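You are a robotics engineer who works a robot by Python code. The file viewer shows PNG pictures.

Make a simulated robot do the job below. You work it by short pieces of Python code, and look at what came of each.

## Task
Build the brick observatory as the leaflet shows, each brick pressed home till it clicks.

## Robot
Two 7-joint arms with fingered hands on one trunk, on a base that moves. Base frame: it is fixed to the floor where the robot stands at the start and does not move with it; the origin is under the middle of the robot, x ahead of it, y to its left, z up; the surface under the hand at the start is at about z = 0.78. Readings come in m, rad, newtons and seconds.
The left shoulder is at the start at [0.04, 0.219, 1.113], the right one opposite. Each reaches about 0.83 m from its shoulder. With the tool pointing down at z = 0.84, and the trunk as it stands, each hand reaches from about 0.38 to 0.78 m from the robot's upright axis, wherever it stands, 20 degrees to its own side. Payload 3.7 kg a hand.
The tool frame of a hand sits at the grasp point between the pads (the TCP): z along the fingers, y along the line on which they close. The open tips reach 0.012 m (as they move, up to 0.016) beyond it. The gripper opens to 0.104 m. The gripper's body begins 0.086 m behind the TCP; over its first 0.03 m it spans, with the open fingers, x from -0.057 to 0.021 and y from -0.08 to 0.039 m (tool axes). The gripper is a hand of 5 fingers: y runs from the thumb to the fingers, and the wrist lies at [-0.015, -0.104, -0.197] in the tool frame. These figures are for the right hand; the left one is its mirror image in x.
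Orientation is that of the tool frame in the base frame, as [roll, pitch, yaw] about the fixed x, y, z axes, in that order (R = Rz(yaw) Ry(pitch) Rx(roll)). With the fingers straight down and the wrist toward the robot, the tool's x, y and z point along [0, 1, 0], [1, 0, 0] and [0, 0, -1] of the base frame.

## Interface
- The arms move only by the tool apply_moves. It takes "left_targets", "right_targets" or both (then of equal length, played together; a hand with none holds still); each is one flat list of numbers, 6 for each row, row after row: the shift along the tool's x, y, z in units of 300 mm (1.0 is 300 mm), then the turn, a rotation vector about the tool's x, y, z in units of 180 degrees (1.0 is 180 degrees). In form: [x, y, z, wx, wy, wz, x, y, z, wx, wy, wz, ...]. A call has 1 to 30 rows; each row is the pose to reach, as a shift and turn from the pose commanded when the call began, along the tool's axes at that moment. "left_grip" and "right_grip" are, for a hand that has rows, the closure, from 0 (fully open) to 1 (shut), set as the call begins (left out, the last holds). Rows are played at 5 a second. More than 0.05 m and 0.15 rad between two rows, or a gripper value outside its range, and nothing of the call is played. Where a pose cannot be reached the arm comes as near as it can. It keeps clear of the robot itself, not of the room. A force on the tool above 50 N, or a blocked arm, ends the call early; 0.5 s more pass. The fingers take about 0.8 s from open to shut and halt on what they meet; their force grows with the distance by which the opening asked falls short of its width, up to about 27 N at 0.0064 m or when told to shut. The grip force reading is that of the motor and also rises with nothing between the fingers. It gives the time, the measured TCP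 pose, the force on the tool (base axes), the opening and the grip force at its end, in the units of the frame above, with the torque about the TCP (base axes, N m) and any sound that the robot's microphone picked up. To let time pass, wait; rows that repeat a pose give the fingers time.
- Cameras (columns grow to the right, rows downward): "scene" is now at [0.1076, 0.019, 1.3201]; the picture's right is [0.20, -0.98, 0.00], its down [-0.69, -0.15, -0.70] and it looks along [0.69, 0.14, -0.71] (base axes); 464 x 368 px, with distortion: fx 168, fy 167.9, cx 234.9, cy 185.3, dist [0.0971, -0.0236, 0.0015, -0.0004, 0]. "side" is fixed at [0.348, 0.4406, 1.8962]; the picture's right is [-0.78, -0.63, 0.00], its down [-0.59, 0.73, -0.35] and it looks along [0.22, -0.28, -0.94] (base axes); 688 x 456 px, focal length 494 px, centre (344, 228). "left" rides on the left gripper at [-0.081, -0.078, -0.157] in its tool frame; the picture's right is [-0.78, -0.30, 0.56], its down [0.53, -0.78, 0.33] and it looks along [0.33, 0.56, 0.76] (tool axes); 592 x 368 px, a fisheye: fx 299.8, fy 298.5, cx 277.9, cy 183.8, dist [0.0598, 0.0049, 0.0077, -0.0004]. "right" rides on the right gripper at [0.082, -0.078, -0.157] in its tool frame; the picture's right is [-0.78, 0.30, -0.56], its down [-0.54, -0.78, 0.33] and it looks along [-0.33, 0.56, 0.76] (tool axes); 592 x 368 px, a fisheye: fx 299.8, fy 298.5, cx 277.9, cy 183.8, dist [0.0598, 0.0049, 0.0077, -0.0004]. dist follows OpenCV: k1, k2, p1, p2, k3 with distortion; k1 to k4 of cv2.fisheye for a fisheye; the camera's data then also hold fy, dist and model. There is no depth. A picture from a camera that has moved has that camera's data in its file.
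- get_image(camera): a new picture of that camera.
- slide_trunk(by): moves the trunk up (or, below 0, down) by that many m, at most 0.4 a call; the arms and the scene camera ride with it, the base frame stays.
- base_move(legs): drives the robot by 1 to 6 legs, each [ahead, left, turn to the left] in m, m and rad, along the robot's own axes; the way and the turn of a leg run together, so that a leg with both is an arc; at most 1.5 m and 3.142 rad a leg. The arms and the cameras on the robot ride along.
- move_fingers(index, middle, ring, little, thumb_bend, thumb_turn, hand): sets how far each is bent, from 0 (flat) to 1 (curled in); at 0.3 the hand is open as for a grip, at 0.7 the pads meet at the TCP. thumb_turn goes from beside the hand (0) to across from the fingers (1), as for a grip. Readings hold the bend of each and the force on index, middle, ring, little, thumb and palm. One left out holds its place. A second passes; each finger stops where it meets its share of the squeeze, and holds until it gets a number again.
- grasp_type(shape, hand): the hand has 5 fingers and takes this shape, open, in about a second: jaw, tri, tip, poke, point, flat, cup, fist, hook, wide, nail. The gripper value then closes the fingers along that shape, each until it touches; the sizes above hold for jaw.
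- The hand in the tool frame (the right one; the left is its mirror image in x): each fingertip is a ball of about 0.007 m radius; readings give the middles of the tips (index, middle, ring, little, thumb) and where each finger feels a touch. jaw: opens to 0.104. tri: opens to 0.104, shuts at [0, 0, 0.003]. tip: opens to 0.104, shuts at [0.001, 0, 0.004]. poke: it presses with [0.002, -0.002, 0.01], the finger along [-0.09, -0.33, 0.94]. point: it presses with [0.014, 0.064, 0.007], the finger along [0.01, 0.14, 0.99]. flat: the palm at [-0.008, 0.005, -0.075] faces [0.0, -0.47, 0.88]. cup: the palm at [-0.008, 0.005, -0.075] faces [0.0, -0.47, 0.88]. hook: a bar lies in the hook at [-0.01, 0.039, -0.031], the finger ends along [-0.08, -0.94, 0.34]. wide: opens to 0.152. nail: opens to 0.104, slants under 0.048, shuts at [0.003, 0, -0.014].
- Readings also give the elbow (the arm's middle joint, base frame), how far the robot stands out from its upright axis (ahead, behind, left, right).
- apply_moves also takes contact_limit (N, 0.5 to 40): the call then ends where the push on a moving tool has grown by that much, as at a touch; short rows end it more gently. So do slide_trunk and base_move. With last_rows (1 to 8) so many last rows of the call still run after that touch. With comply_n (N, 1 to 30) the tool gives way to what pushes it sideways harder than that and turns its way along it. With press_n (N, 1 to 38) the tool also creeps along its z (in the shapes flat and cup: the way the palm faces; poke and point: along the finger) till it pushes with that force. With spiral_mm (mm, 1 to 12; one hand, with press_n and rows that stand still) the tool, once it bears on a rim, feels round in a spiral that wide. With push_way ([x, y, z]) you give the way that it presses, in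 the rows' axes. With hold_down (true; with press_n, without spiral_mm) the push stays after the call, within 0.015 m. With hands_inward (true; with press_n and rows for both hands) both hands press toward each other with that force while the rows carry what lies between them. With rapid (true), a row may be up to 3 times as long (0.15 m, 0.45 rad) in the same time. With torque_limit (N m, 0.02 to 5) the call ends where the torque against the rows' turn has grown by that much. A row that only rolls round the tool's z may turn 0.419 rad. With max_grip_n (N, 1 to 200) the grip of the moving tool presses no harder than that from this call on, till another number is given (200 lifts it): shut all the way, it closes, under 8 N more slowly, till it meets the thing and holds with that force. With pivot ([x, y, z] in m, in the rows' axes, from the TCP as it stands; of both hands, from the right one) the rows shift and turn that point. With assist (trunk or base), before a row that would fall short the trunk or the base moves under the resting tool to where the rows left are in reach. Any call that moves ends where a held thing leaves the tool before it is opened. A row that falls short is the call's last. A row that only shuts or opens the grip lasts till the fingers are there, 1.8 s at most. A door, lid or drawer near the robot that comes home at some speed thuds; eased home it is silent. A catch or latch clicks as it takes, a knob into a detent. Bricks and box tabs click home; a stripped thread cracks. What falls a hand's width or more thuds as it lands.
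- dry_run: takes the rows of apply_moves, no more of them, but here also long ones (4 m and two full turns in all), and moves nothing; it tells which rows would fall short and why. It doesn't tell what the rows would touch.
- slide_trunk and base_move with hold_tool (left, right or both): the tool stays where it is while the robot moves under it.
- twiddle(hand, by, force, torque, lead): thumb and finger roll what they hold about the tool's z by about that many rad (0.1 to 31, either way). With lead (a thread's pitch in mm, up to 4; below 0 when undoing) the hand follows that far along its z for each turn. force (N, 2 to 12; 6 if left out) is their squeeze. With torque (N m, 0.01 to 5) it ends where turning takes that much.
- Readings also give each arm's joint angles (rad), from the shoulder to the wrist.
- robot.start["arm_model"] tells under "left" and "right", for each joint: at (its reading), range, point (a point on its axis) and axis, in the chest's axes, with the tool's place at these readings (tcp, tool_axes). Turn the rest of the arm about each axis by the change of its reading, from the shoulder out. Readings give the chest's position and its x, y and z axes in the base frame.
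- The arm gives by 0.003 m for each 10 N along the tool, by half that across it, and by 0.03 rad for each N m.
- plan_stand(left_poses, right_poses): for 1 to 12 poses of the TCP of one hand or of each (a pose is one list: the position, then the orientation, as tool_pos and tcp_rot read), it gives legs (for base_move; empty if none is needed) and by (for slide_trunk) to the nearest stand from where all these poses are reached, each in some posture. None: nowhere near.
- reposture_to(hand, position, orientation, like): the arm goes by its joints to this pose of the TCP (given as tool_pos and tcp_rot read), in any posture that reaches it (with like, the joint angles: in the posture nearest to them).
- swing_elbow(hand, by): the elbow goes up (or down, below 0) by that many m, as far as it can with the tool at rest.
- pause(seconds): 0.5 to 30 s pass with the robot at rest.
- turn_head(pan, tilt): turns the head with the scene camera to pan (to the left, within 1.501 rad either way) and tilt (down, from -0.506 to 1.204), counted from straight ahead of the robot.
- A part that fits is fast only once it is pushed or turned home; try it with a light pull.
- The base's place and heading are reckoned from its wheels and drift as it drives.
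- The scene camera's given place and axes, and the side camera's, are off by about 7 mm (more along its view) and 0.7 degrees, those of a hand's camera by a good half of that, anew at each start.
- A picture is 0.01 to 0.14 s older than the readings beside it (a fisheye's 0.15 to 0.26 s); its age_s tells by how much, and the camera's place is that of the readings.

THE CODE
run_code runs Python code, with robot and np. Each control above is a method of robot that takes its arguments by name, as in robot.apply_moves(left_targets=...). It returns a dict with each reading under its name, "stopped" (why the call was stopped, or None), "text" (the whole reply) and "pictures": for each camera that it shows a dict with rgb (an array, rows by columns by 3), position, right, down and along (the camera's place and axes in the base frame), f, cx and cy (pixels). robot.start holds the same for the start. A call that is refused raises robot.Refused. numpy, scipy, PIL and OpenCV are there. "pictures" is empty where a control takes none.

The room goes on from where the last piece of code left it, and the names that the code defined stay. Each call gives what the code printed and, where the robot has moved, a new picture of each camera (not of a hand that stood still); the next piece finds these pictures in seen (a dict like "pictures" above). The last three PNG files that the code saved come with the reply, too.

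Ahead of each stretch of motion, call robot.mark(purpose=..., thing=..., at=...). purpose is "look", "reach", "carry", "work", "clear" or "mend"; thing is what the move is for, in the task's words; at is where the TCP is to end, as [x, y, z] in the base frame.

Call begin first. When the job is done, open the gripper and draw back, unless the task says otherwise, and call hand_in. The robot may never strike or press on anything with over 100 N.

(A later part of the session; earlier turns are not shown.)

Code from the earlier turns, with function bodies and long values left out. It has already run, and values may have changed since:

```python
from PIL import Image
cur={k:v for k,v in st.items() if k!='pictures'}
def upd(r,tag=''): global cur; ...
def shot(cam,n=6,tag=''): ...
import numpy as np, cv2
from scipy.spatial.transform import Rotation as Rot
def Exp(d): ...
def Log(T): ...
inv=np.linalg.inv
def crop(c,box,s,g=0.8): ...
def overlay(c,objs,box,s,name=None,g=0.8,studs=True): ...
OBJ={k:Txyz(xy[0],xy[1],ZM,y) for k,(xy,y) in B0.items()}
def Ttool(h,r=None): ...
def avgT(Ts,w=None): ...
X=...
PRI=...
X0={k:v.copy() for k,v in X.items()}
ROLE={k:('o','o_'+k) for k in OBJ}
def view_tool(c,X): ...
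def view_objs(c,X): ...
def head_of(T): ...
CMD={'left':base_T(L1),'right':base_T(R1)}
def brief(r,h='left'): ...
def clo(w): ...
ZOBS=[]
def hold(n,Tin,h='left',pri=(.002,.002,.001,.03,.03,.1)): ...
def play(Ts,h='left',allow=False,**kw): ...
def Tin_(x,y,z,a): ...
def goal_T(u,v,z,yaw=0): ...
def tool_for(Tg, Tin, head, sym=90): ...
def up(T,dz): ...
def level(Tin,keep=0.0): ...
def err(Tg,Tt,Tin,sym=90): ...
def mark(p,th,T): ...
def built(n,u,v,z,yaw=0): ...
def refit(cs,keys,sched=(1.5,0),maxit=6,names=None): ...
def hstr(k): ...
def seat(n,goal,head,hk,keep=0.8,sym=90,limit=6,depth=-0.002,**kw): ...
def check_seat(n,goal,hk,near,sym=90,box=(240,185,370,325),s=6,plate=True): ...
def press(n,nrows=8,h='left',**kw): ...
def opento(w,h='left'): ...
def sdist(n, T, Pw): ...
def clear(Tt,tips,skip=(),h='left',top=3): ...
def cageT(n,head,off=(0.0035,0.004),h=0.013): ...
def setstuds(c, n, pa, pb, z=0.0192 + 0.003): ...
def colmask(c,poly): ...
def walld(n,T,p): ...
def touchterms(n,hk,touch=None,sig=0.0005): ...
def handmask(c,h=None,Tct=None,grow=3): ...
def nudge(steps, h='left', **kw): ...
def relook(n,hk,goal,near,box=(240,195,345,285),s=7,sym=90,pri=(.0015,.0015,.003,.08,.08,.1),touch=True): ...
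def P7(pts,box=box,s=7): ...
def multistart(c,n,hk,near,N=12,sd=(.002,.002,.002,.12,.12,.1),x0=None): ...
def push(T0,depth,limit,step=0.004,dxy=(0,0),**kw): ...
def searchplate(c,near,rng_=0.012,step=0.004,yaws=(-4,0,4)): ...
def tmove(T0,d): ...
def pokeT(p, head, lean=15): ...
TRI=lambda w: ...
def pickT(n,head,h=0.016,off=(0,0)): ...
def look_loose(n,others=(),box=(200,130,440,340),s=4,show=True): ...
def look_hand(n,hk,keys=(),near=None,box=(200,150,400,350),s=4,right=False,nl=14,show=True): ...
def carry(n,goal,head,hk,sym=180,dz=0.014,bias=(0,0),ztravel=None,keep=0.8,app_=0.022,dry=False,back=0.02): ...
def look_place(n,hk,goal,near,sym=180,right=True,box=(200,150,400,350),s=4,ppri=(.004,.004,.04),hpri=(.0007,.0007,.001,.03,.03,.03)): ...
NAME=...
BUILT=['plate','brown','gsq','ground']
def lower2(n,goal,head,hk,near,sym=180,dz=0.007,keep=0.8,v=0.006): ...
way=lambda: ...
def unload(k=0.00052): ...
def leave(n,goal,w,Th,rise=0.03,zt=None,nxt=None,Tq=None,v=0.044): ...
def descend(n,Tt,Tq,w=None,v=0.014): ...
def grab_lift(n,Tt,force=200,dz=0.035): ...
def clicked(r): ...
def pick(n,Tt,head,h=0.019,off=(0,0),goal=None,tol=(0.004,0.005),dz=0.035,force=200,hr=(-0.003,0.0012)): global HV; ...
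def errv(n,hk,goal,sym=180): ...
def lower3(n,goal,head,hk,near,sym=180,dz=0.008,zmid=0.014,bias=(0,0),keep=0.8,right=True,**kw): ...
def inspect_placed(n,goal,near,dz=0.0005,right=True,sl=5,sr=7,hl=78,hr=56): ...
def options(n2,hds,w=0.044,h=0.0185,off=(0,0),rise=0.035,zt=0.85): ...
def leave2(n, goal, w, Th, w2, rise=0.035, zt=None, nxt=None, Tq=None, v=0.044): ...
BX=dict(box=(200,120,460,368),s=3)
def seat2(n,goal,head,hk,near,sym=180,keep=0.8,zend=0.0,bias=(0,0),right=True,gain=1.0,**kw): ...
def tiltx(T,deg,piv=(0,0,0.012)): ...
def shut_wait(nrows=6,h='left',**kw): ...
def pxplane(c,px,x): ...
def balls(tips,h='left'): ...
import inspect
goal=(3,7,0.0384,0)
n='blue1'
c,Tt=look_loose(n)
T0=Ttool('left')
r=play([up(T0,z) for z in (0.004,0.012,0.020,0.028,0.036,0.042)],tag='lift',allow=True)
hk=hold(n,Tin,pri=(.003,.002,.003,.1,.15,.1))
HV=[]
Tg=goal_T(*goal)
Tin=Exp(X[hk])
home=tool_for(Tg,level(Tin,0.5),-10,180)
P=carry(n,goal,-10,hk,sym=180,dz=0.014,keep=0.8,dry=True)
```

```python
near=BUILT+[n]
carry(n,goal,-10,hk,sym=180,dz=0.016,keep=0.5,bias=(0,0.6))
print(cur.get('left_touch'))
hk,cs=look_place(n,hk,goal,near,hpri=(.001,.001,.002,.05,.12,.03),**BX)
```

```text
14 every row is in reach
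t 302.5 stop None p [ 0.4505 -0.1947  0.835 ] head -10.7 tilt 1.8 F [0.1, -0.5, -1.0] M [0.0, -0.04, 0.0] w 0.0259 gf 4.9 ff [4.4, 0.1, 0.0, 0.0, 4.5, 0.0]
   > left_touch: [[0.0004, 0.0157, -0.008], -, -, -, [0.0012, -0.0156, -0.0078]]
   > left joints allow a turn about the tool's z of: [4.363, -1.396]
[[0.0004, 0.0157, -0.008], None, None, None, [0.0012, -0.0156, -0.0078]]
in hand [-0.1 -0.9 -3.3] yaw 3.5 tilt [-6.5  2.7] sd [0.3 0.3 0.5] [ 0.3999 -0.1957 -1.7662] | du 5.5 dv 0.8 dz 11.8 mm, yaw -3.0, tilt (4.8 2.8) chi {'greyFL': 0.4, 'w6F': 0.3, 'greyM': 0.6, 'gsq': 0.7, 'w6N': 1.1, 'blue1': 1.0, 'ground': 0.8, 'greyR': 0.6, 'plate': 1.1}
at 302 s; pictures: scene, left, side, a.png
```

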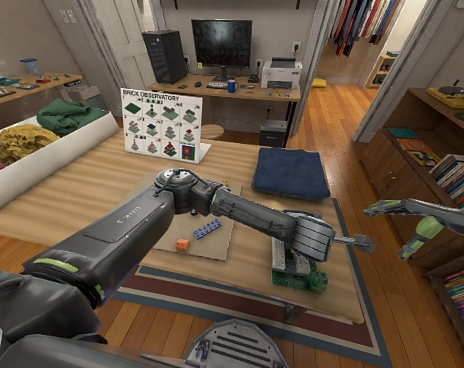

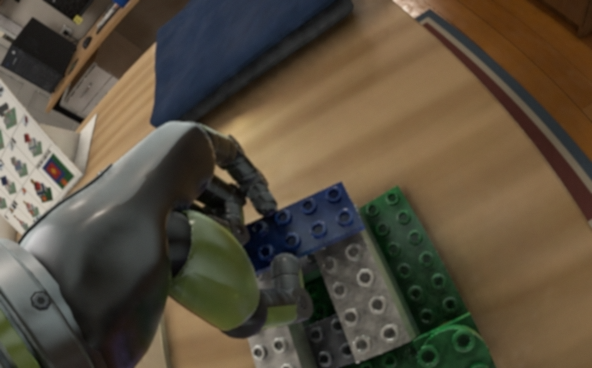

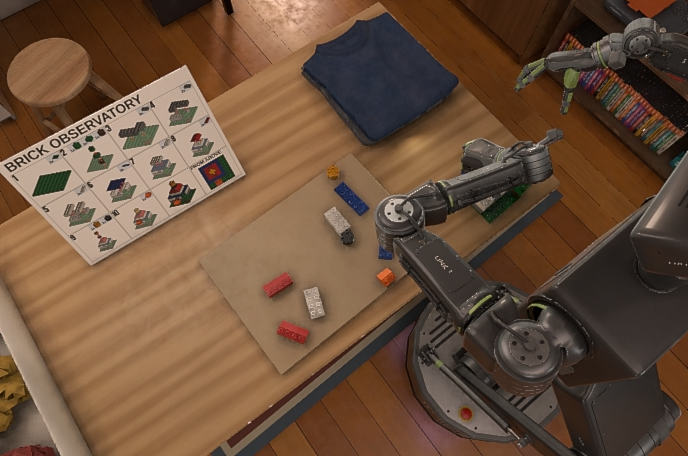

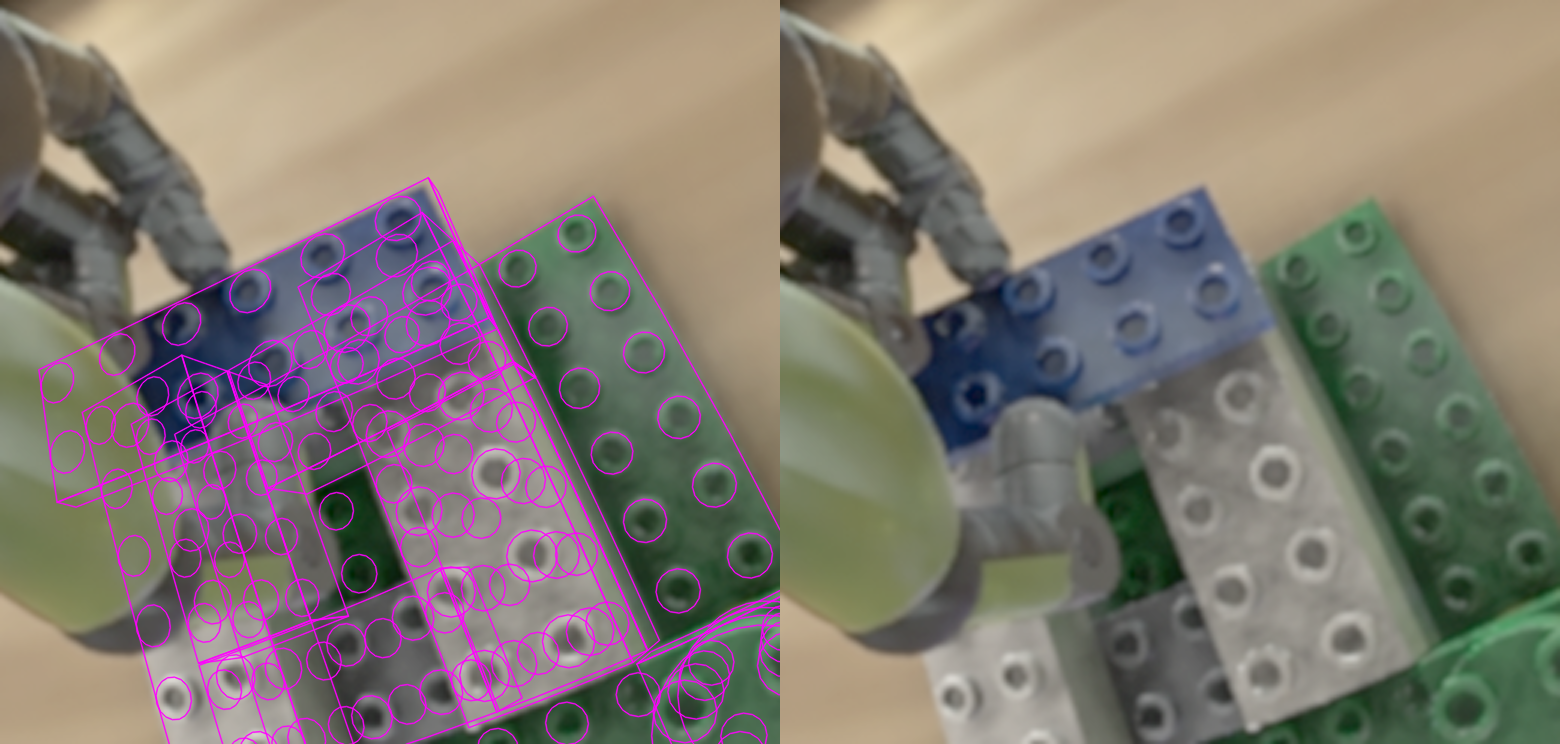

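```python
c=cs[0]
a=overlay(c,[o for o in view_objs(c,X) if o[0] in (n,)],(220,160,400,300),5,g=0.55)
b=overlay(cs[1],[o for o in view_objs(cs[1],X) if o[0] in (n,'w6N')],(0,0,592,368),2,g=0.55)
Image.fromarray(a).save('a.png'); Image.fromarray(b).save('b.png')
```

```text
at 302 s; pictures: a.png, b.png
```

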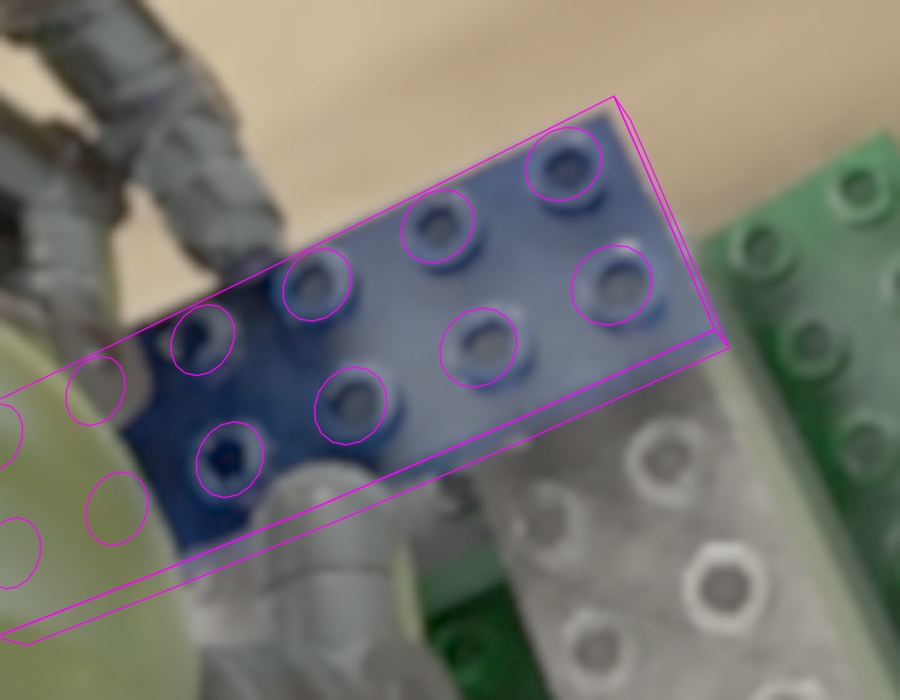

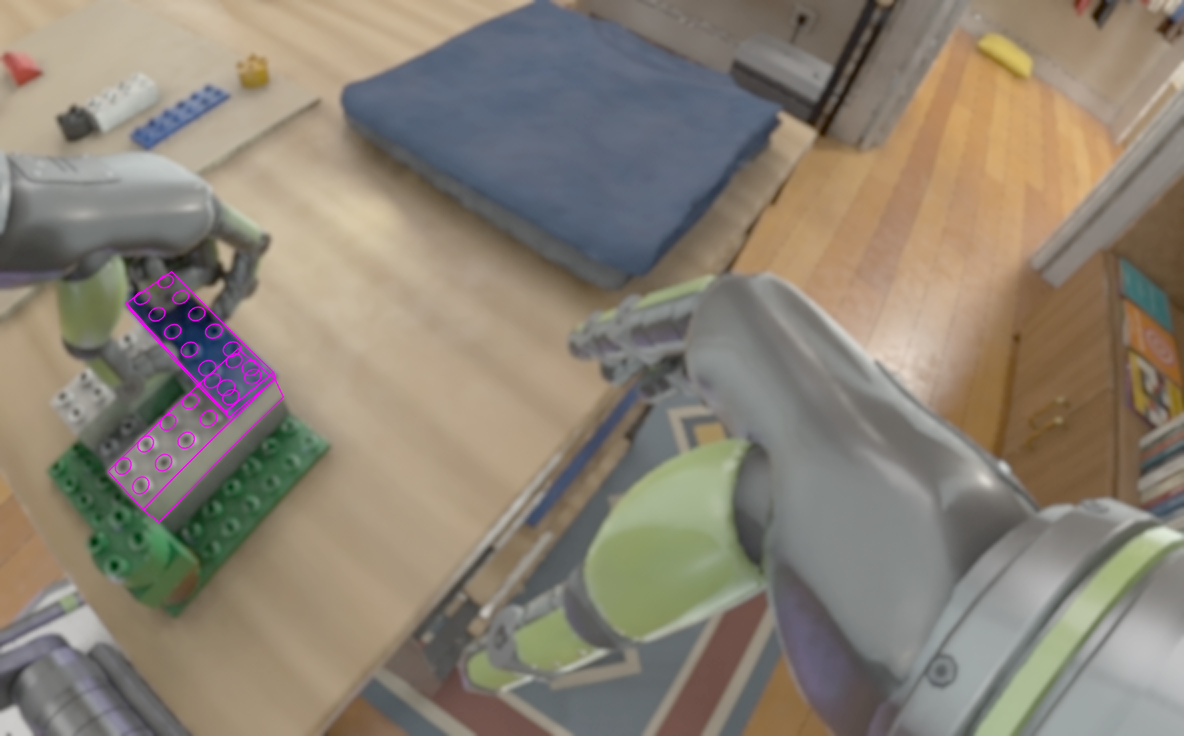

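```python
PRI[hk]=[.003,.002,.004,.1,.3,.1]
ZOBS.clear(); touchterms(n,hk,sig=0.0008)
multistart(c,n,hk,near,N=16,sd=(.0015,.001,.002,.05,.12,.05))
refit(cs,[hk],(1,0.5,0,0),5,names=near); ZOBS.clear()
print(hstr(hk),'|',err(goal_T(*goal),view_tool(c,X),Exp(X[hk]),180),[{m:round(float(o['chi']),1) for m,o in cc['obs'].items() if 'chi' in o} for cc in cs])
a=overlay(c,[o for o in view_objs(c,X) if o[0] in (n,)],(220,160,400,300),5,g=0.55)
b=overlay(cs[1],[o for o in view_objs(cs[1],X) if o[0] in (n,)],(40,120,180,240),6,g=0.55)
Image.fromarray(np.hstack([a,b[:700]])).save('a.png'); Image.fromarray(np.hstack([crop(c,(220,160,400,300),5,0.55),crop(cs[1],(40,120,180,240),6,0.55)[:700]])).save('b.png')
```

```text
0.983 in hand [  1.6   1.4 -22.1] yaw -115.0 tilt [-4.5 -8.9] sd [0.3 0.4 0.7]
1.332 in hand [ 0.7 -0.7 -3.9] yaw 1.4 tilt [-12.4   1.7] sd [0.3 0.4 0.7]
1.338 in hand [ 0.8 -0.5 -3.2] yaw 1.5 tilt [-11.7   1.6] sd [0.3 0.4 0.7]
1.339 in hand [ 0.8 -0.4 -3.4] yaw 1.5 tilt [-12.2   0.8] sd [0.3 0.4 0.7]
in hand [ 8.9  1.9 -9.3] yaw 16.7 tilt [40.5 12.5] sd [1.2 0.6 1.3] | du -3.8 dv 3.5 dz 17.6 mm, yaw -16.7, tilt (-41.7 12.2) [{'greyFL': 0.3, 'w6F': 0.3, 'gsq': 0.8, 'w6N': 1.1, 'blue1': 1.3, 'ground': 0.9, 'greyR': 0.7, 'plate': 1.3, 'greyM': 0.5}, {'greyFL': 0.5, 'w6F': 0.4, 'gsq': 0.3, 'w6N': 1.2, 'brown': 0.3, 'ground': 0.3, 'greyR': 0.4, 'plate': 1.1, 'greyM': 0.8, 'greyL': 0.3, 'blue1': 0.8}]
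at 302 s; pictures: a.png, b.png
```

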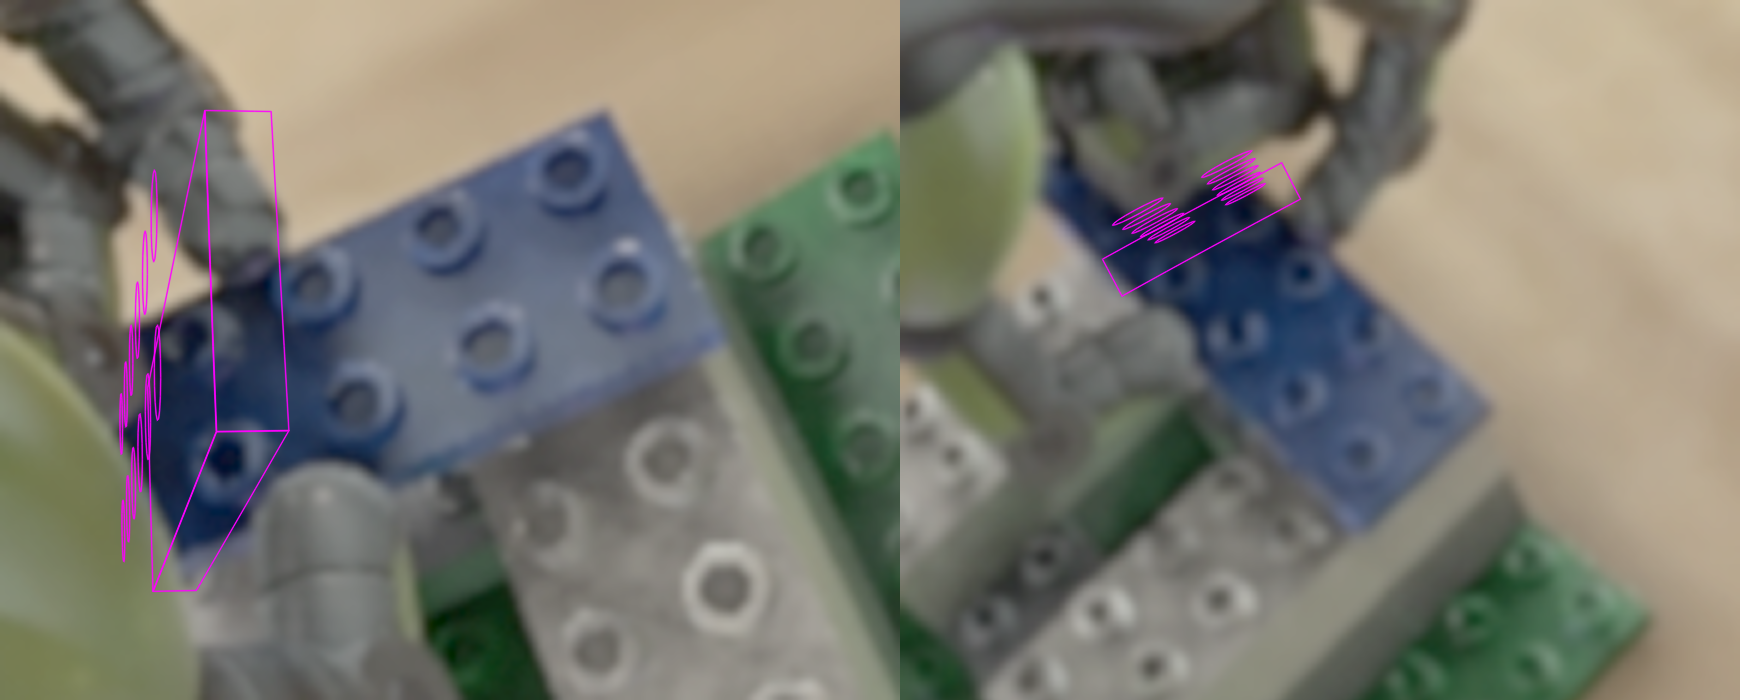

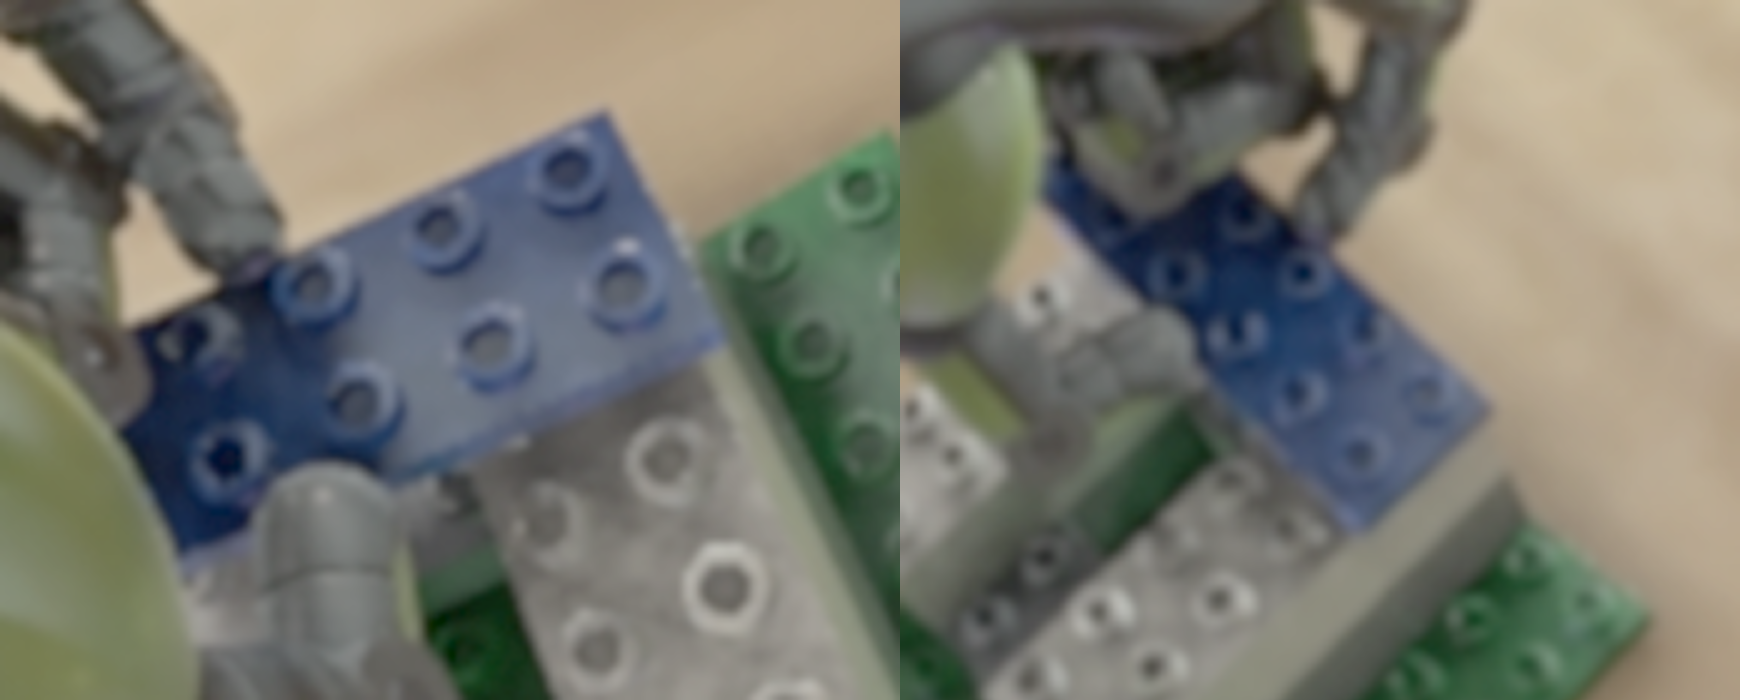

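```python
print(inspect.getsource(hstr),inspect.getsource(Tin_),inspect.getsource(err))
def Tin2(x,y,z,yaw,t0,t1):
    # from hstr's numbers
    T=Tin_(x*1e-3,y*1e-3,z*1e-3,yaw); zax=np.array([np.radians(t0),np.radians(t1),0.]); zax[2]=-np.sqrt(1-zax@zax)
    a=T[:3,2]; ax=np.cross(a,zax); T[:3,:3]=Rot.from_rotvec(ax/np.linalg.norm(ax)*np.arcsin(np.linalg.norm(ax))).as_matrix()@T[:3,:3]; return T
X[hk][:]=Log(Tin2(0.8,-0.5,-3.3,1.5,-12,1.6)); print(hstr(hk)); X0[hk]=X[hk].copy()
ZOBS.clear(); touchterms(n,hk,sig=0.0008)
refit(cs,[hk,ROLE['plate'][1]],(0.5,0,0),5,names=near); ZOBS.clear()
print(hstr(hk),'|',err(goal_T(*goal),view_tool(c,X),Exp(X[hk]),180),[{m:round(float(o['chi']),1) for m,o in cc['obs'].items() if 'chi' in o} for cc in cs])
a=overlay(c,[o for o in view_objs(c,X) if o[0] in (n,)],(220,160,400,300),5,g=0.55)
b=overlay(cs[1],[o for o in view_objs(cs[1],X) if o[0] in (n,)],(40,120,180,240),6,g=0.55)
Image.fromarray(np.hstack([a,b[:700]])).save('a.png')
```

```text
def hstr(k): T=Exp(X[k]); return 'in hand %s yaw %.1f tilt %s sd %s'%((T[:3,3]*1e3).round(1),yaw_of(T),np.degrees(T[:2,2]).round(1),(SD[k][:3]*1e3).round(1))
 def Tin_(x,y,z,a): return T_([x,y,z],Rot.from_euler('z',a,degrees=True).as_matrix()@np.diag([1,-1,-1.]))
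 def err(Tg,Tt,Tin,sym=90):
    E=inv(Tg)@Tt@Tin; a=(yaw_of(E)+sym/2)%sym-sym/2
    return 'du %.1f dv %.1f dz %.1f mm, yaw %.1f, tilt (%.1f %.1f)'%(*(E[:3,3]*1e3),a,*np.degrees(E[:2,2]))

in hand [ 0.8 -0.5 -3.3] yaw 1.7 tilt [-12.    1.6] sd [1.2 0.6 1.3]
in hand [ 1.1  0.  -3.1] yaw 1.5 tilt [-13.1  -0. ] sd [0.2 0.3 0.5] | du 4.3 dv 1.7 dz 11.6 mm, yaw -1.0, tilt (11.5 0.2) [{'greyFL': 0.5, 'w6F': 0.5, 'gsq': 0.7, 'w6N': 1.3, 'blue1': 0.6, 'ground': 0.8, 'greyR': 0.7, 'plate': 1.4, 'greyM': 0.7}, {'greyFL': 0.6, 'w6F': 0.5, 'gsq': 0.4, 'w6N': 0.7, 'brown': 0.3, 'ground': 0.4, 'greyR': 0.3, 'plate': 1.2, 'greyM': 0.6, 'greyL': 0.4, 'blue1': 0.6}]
at 302 s; pictures: a.png
```

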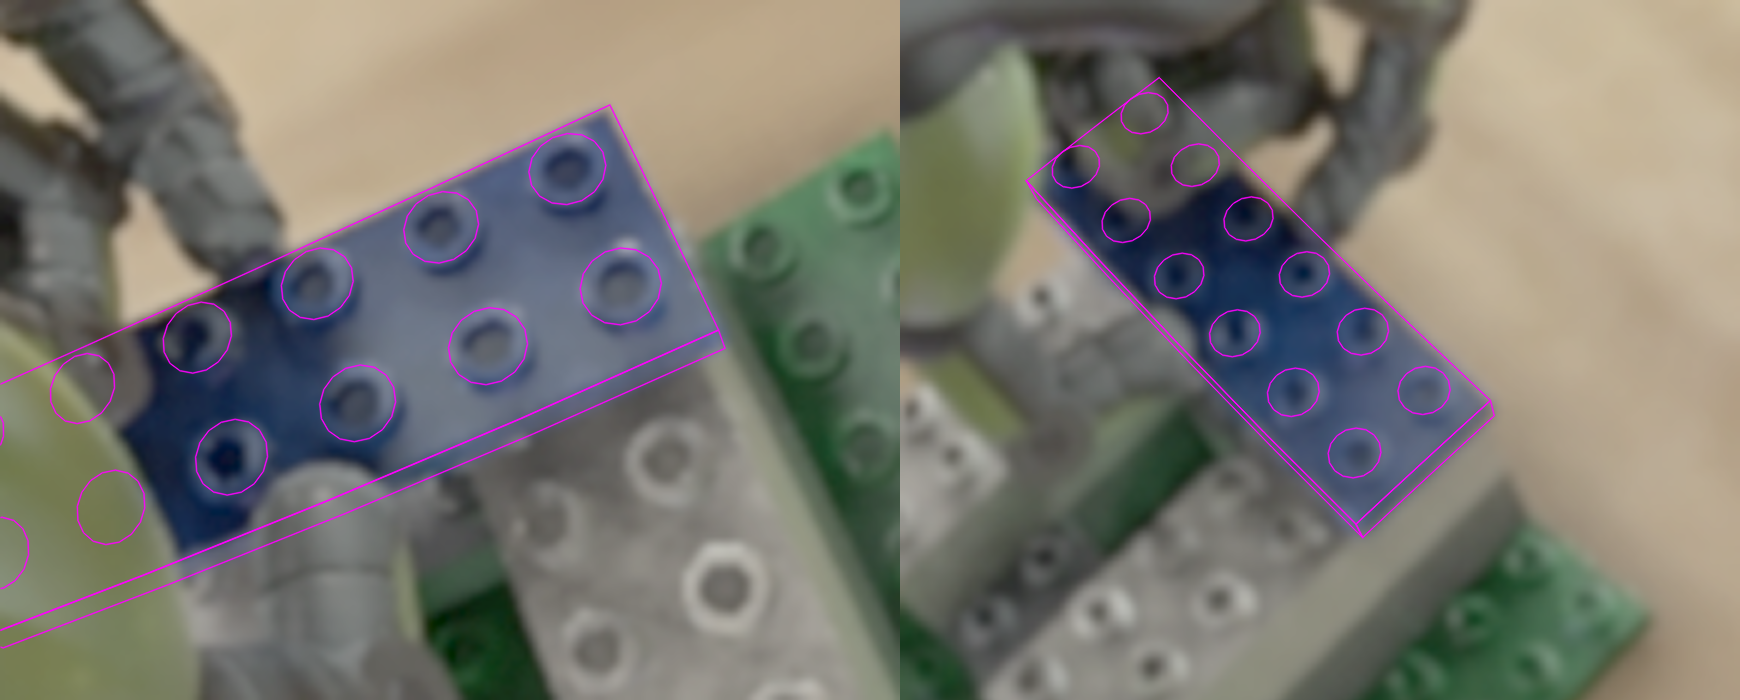

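```python
Tg=goal_T(*goal); Tt=view_tool(HV[-1],X); CMD['left']=Tt
TinL=Tin_(0.0001,-0.0002,-0.003,1.5)
home=tool_for(Tg,TinL,-10,180); home[:3,3]+=OBJ['plate'][:3,:3]@np.r_[0,0.5,0]*1e-3
tgt=up(home,0.0055)
print((inv(OBJ['plate'])@Tt)[:3,3]*1e3,(inv(OBJ['plate'])@tgt)[:3,3]*1e3)
r=play([avgT([Tt,tgt],[1-a,a]) for a in (0.3,0.65,0.9,1.0)],tag='lower',allow=True)
X[hk][:]=Log(Tin2(0.2,-0.2,-3.0,1.5,-2,0.1))
hk,cs=look_place(n,hk,goal,near,ppri=(.001,.001,.01),hpri=(.001,.001,.0015,.05,.1,.03),**BX)
def show2(cs,names=None,bl=(220,160,400,300),br=(40,120,180,240)):
    names=names or (n,)
    a=overlay(cs[0],[o for o in view_objs(cs[0],X) if o[0] in names],bl,5,g=0.55)
    b=overlay(cs[1],[o for o in view_objs(cs[1],X) if o[0] in names],br,6,g=0.55); h_=min(len(a),len(b))
    Image.fromarray(np.hstack([a[:h_],b[:h_]])).save('a.png')
show2(cs)
```

```text
[-10.5204  49.6722  51.751 ] [-15.9053  48.7025  45.7435]
t 303.5 stop None p [ 0.4491 -0.1896  0.83  ] head -9.8 tilt 0.3 F [0.1, 0.4, 0.1] M [-0.05, -0.05, 0.0] w 0.0258 gf 5.1 ff [5.1, 0.0, 0.0, 0.0, 4.4, 0.0]
   > left_touch: [[0.0015, 0.0152, -0.009], -, -, -, [0.0008, -0.0163, -0.0083]]
   > left joints allow a turn about the tool's z of: [4.363, -1.396]
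in hand [ 0.2 -0.3 -3.2] yaw 1.3 tilt [-4.4  0.5] sd [0.2 0.2 0.4] [ 0.399  -0.1958 -1.7603] | du 0.1 dv 0.5 dz 6.3 mm, yaw -0.3, tilt (4.4 0.4) chi {'greyFL': 0.7, 'w6F': 0.2, 'greyM': 0.6, 'gsq': 0.7, 'w6N': 1.0, 'blue1': 0.6, 'ground': 0.7, 'greyR': 0.4, 'plate': 1.3}
at 303 s; pictures: scene, left, side, a.png
```

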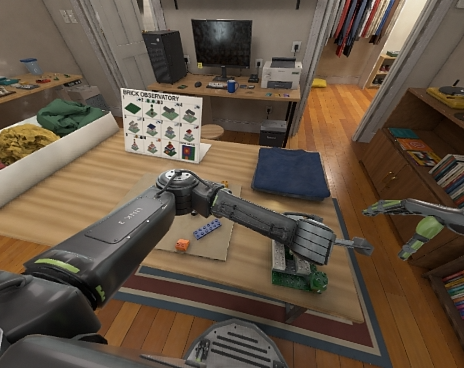

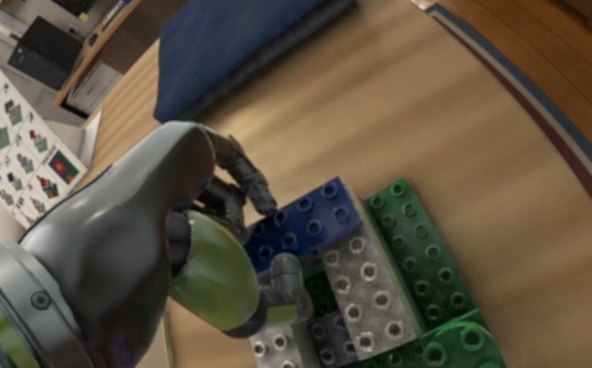

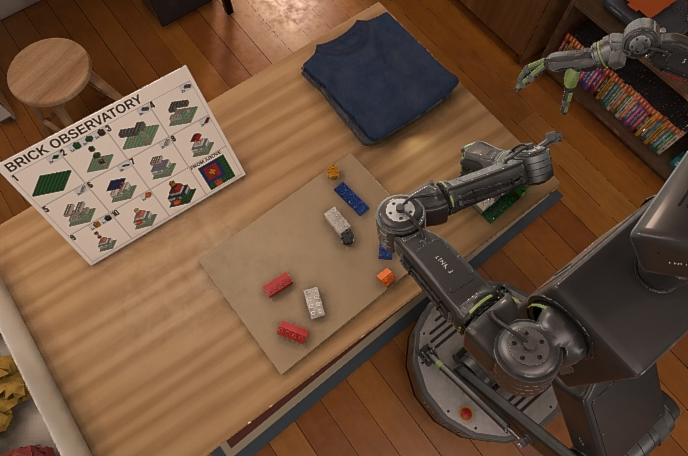

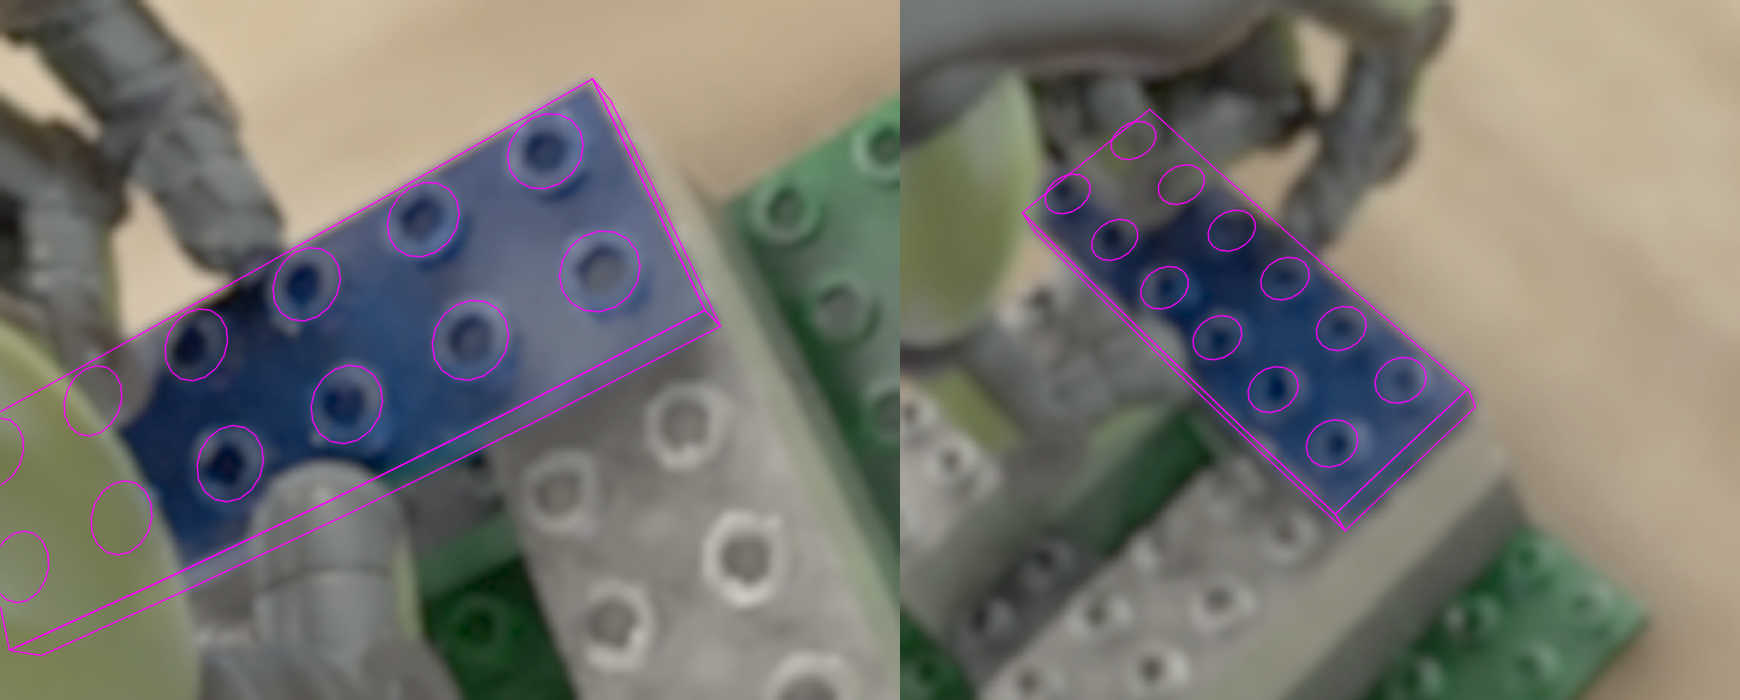

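```python
Tt=view_tool(HV[-1],X); CMD['left']=Tt
mark('work',NAME[n],up(Tt,-0.006))
r=play([up(Tt,-z) for z in (0.002,0.004,0.0055,0.0065)],tag='seat',allow=True)
X[hk][:]=Log(Tin2(0.0,-0.3,-3.6,1.3,-0.5,0.3))
hk,cs=look_place(n,hk,goal,near,ppri=(.001,.001,.01),hpri=(.001,.001,.0015,.05,.1,.03),**BX); show2(cs)
print('raw dz %.1f'%(((Ttool('left')@Exp(X[hk]))[2,3]-goal_T(*goal)[2,3])*1e3))
```

```text
t 304.3 stop None p [ 0.4495 -0.1886  0.8248] head -9.8 tilt 0.4 F [0.1, 0.3, 3.1] M [0.02, 0.03, 0.04] w 0.0261 gf 4.4 ff [6.5, 0.0, 0.0, 0.0, 5.6, 0.0]
   > left_touch: [[-0.0003, 0.0157, -0.0068], -, -, -, [0.0009, -0.0159, -0.0081]]
   > left joints allow a turn about the tool's z of: [4.363, -1.396]
in hand [ 0.3 -0.4 -3.5] yaw 0.8 tilt [-0.5  1.4] sd [0.2 0.2 0.4] [ 0.3986 -0.196  -1.7553] | du -0.7 dv 0.8 dz 2.3 mm, yaw -0.0, tilt (0.4 1.0) chi {'greyFL': 0.4, 'w6F': 0.3, 'greyM': 0.7, 'gsq': 0.7, 'w6N': 1.1, 'blue1': 0.5, 'ground': 0.9, 'greyR': 0.8, 'plate': 1.4}
raw dz 2.9
at 304 s; pictures: scene, left, side, a.png
```

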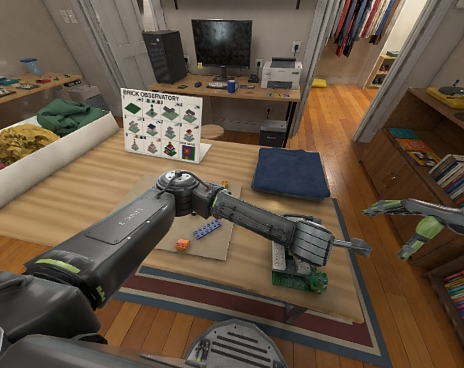

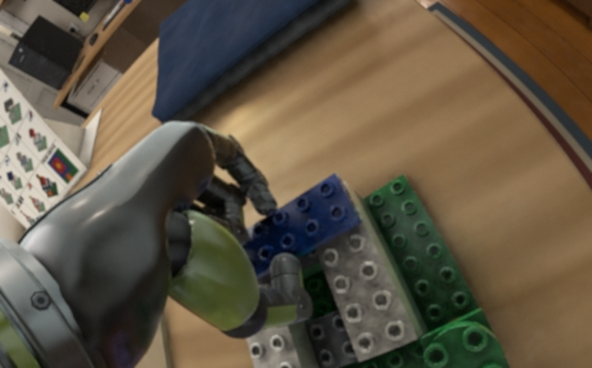

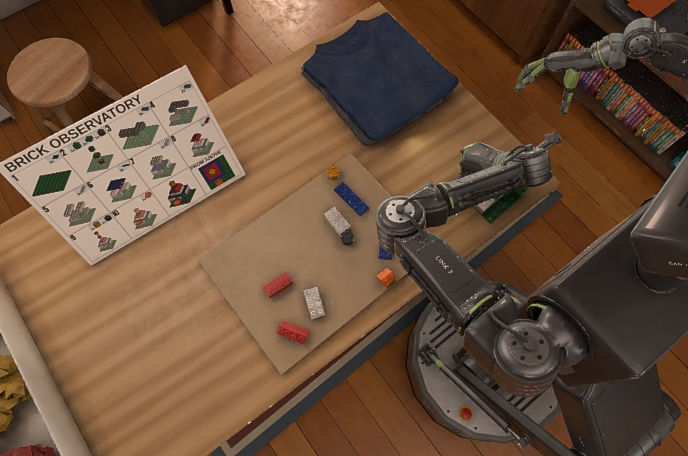

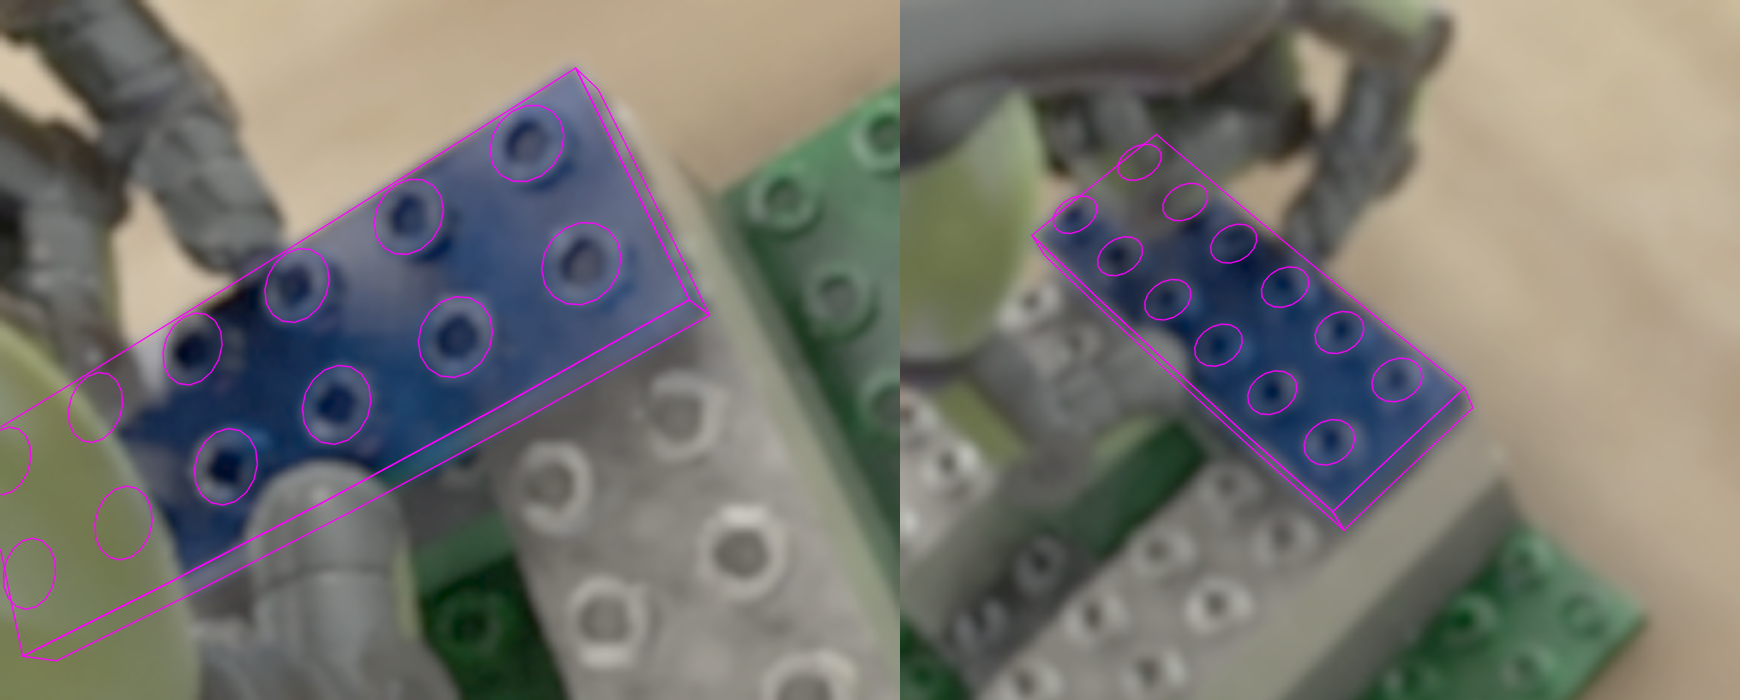

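```python
r=upd(robot.apply_moves(left_targets=[0]*6*7,left_grip=1.0,max_grip_n=20,press_n=28,push_way=way()),'press'); CMD['left']=Ttool('left'); brief(r)
print((np.array(r['left_fingertips'])[[0,4]]*1e3).round(1).tolist(), clicked(r))
cs,kq=inspect_placed(n,goal,near)
```

```text
t 306.2 stop None p [ 0.4516 -0.1874  0.8029] head -9.7 tilt 0.7 F [3.5, 1.0, 6.1] M [0.11, -0.19, -0.01] w 0.0139 gf 20.0 ff [4.8, 22.9, 0.0, 0.1, 12.9, 0.0]
   > left_mean force: [0.58, 1.36, 12.6]
   > left_touch: [[-0.0044, 0.0052, -0.0223], [0.0074, 0.0023, -0.033], -, -, [-0.0021, -0.0228, -0.0232]]
   > right_mean force: [-0.04, -0.06, 0.17]
   > left joints allow a turn about the tool's z of: [4.363, -1.396]
   > heard: click
[[-5.2, 5.5, -17.8], [-4.9, -11.3, -18.6]] True
blue1 du -1.8 dv -1.7 dz 0.4 mm tilt (-10.0 1.5) yaw 0.9 sd [0.7 0.8 1.  1.1 1.1 0.8] [ 0.3978 -0.1952 -1.7844]
at 306 s; pictures: scene, left, side, b.png
```

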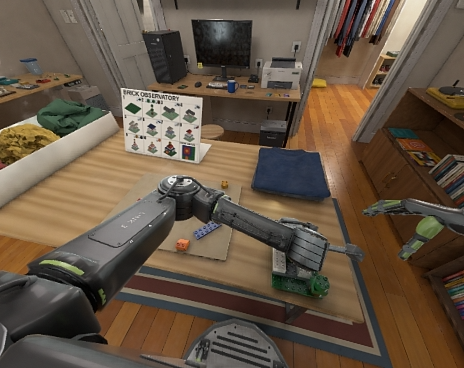

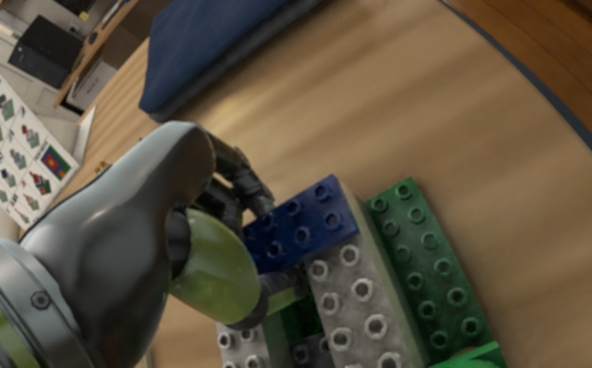

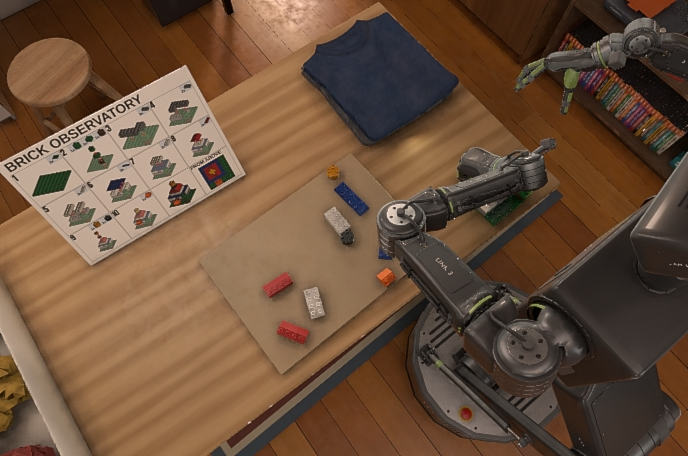

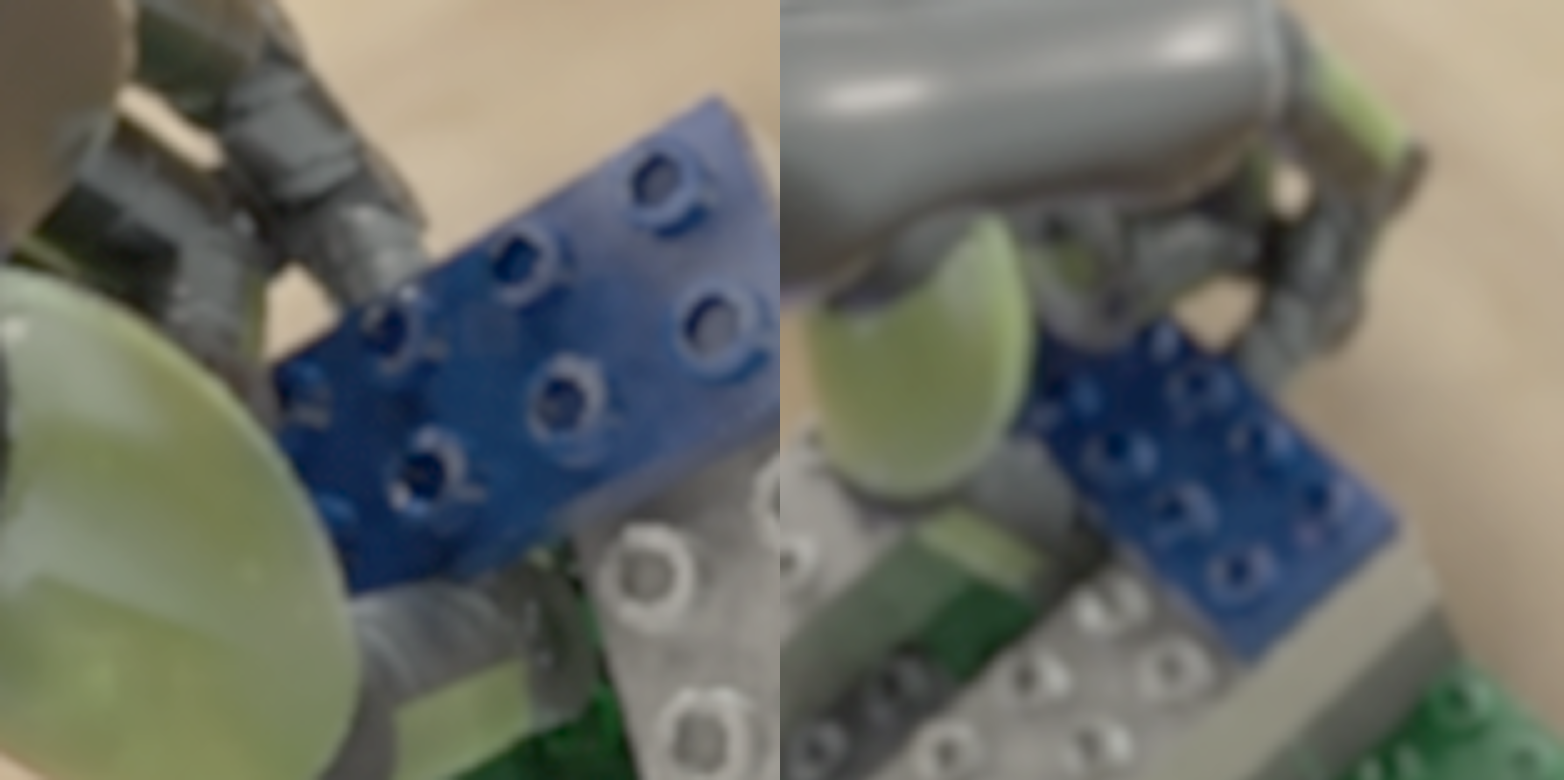

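```python
mark('clear',NAME[n],up(Ttool('left'),0.04))
r=upd(robot.apply_moves(left_targets=[0]*6*2,left_grip=clo(0.046)),'open'); brief(r); CMD['left']=Ttool('left')
print((np.array(r['left_fingertips'])*1e3).round(1).tolist())
cs,kq=inspect_placed(n,goal,near); show2(cs)
```

```text
t 309.1 stop None p [ 0.4503 -0.1879  0.8035] head -9.8 tilt 1.3 F [-0.3, 1.0, 3.0] M [-0.03, -0.04, -0.04] w 0.0471 gf 0.1 ff [0.1, 0.0, 0.0, 0.0, 21.1, 0.1]
   > left_mean force: [0.76, 0.15, 2.1]
   > left_touch: [-, -, -, -, [-0.0001, -0.0399, -0.0148]]
   > right_mean force: [0.05, -0.11, -0.1]
   > left joints allow a turn about the tool's z of: [4.363, -1.396]
[[-0.7, 30.5, -13.5], [8.0, -4.0, -48.0], [24.8, -6.9, -56.2], [36.0, -8.3, -60.9], [-0.1, -33.6, -13.6]]
blue1 du 0.8 dv 3.2 dz 0.5 mm tilt (-7.1 -0.9) yaw -1.6 sd [0.6 0.5 0.7 1.  0.7 0.4] [ 0.3988 -0.1929 -1.789 ]
at 309 s; pictures: scene, left, side, b.png, a.png
```

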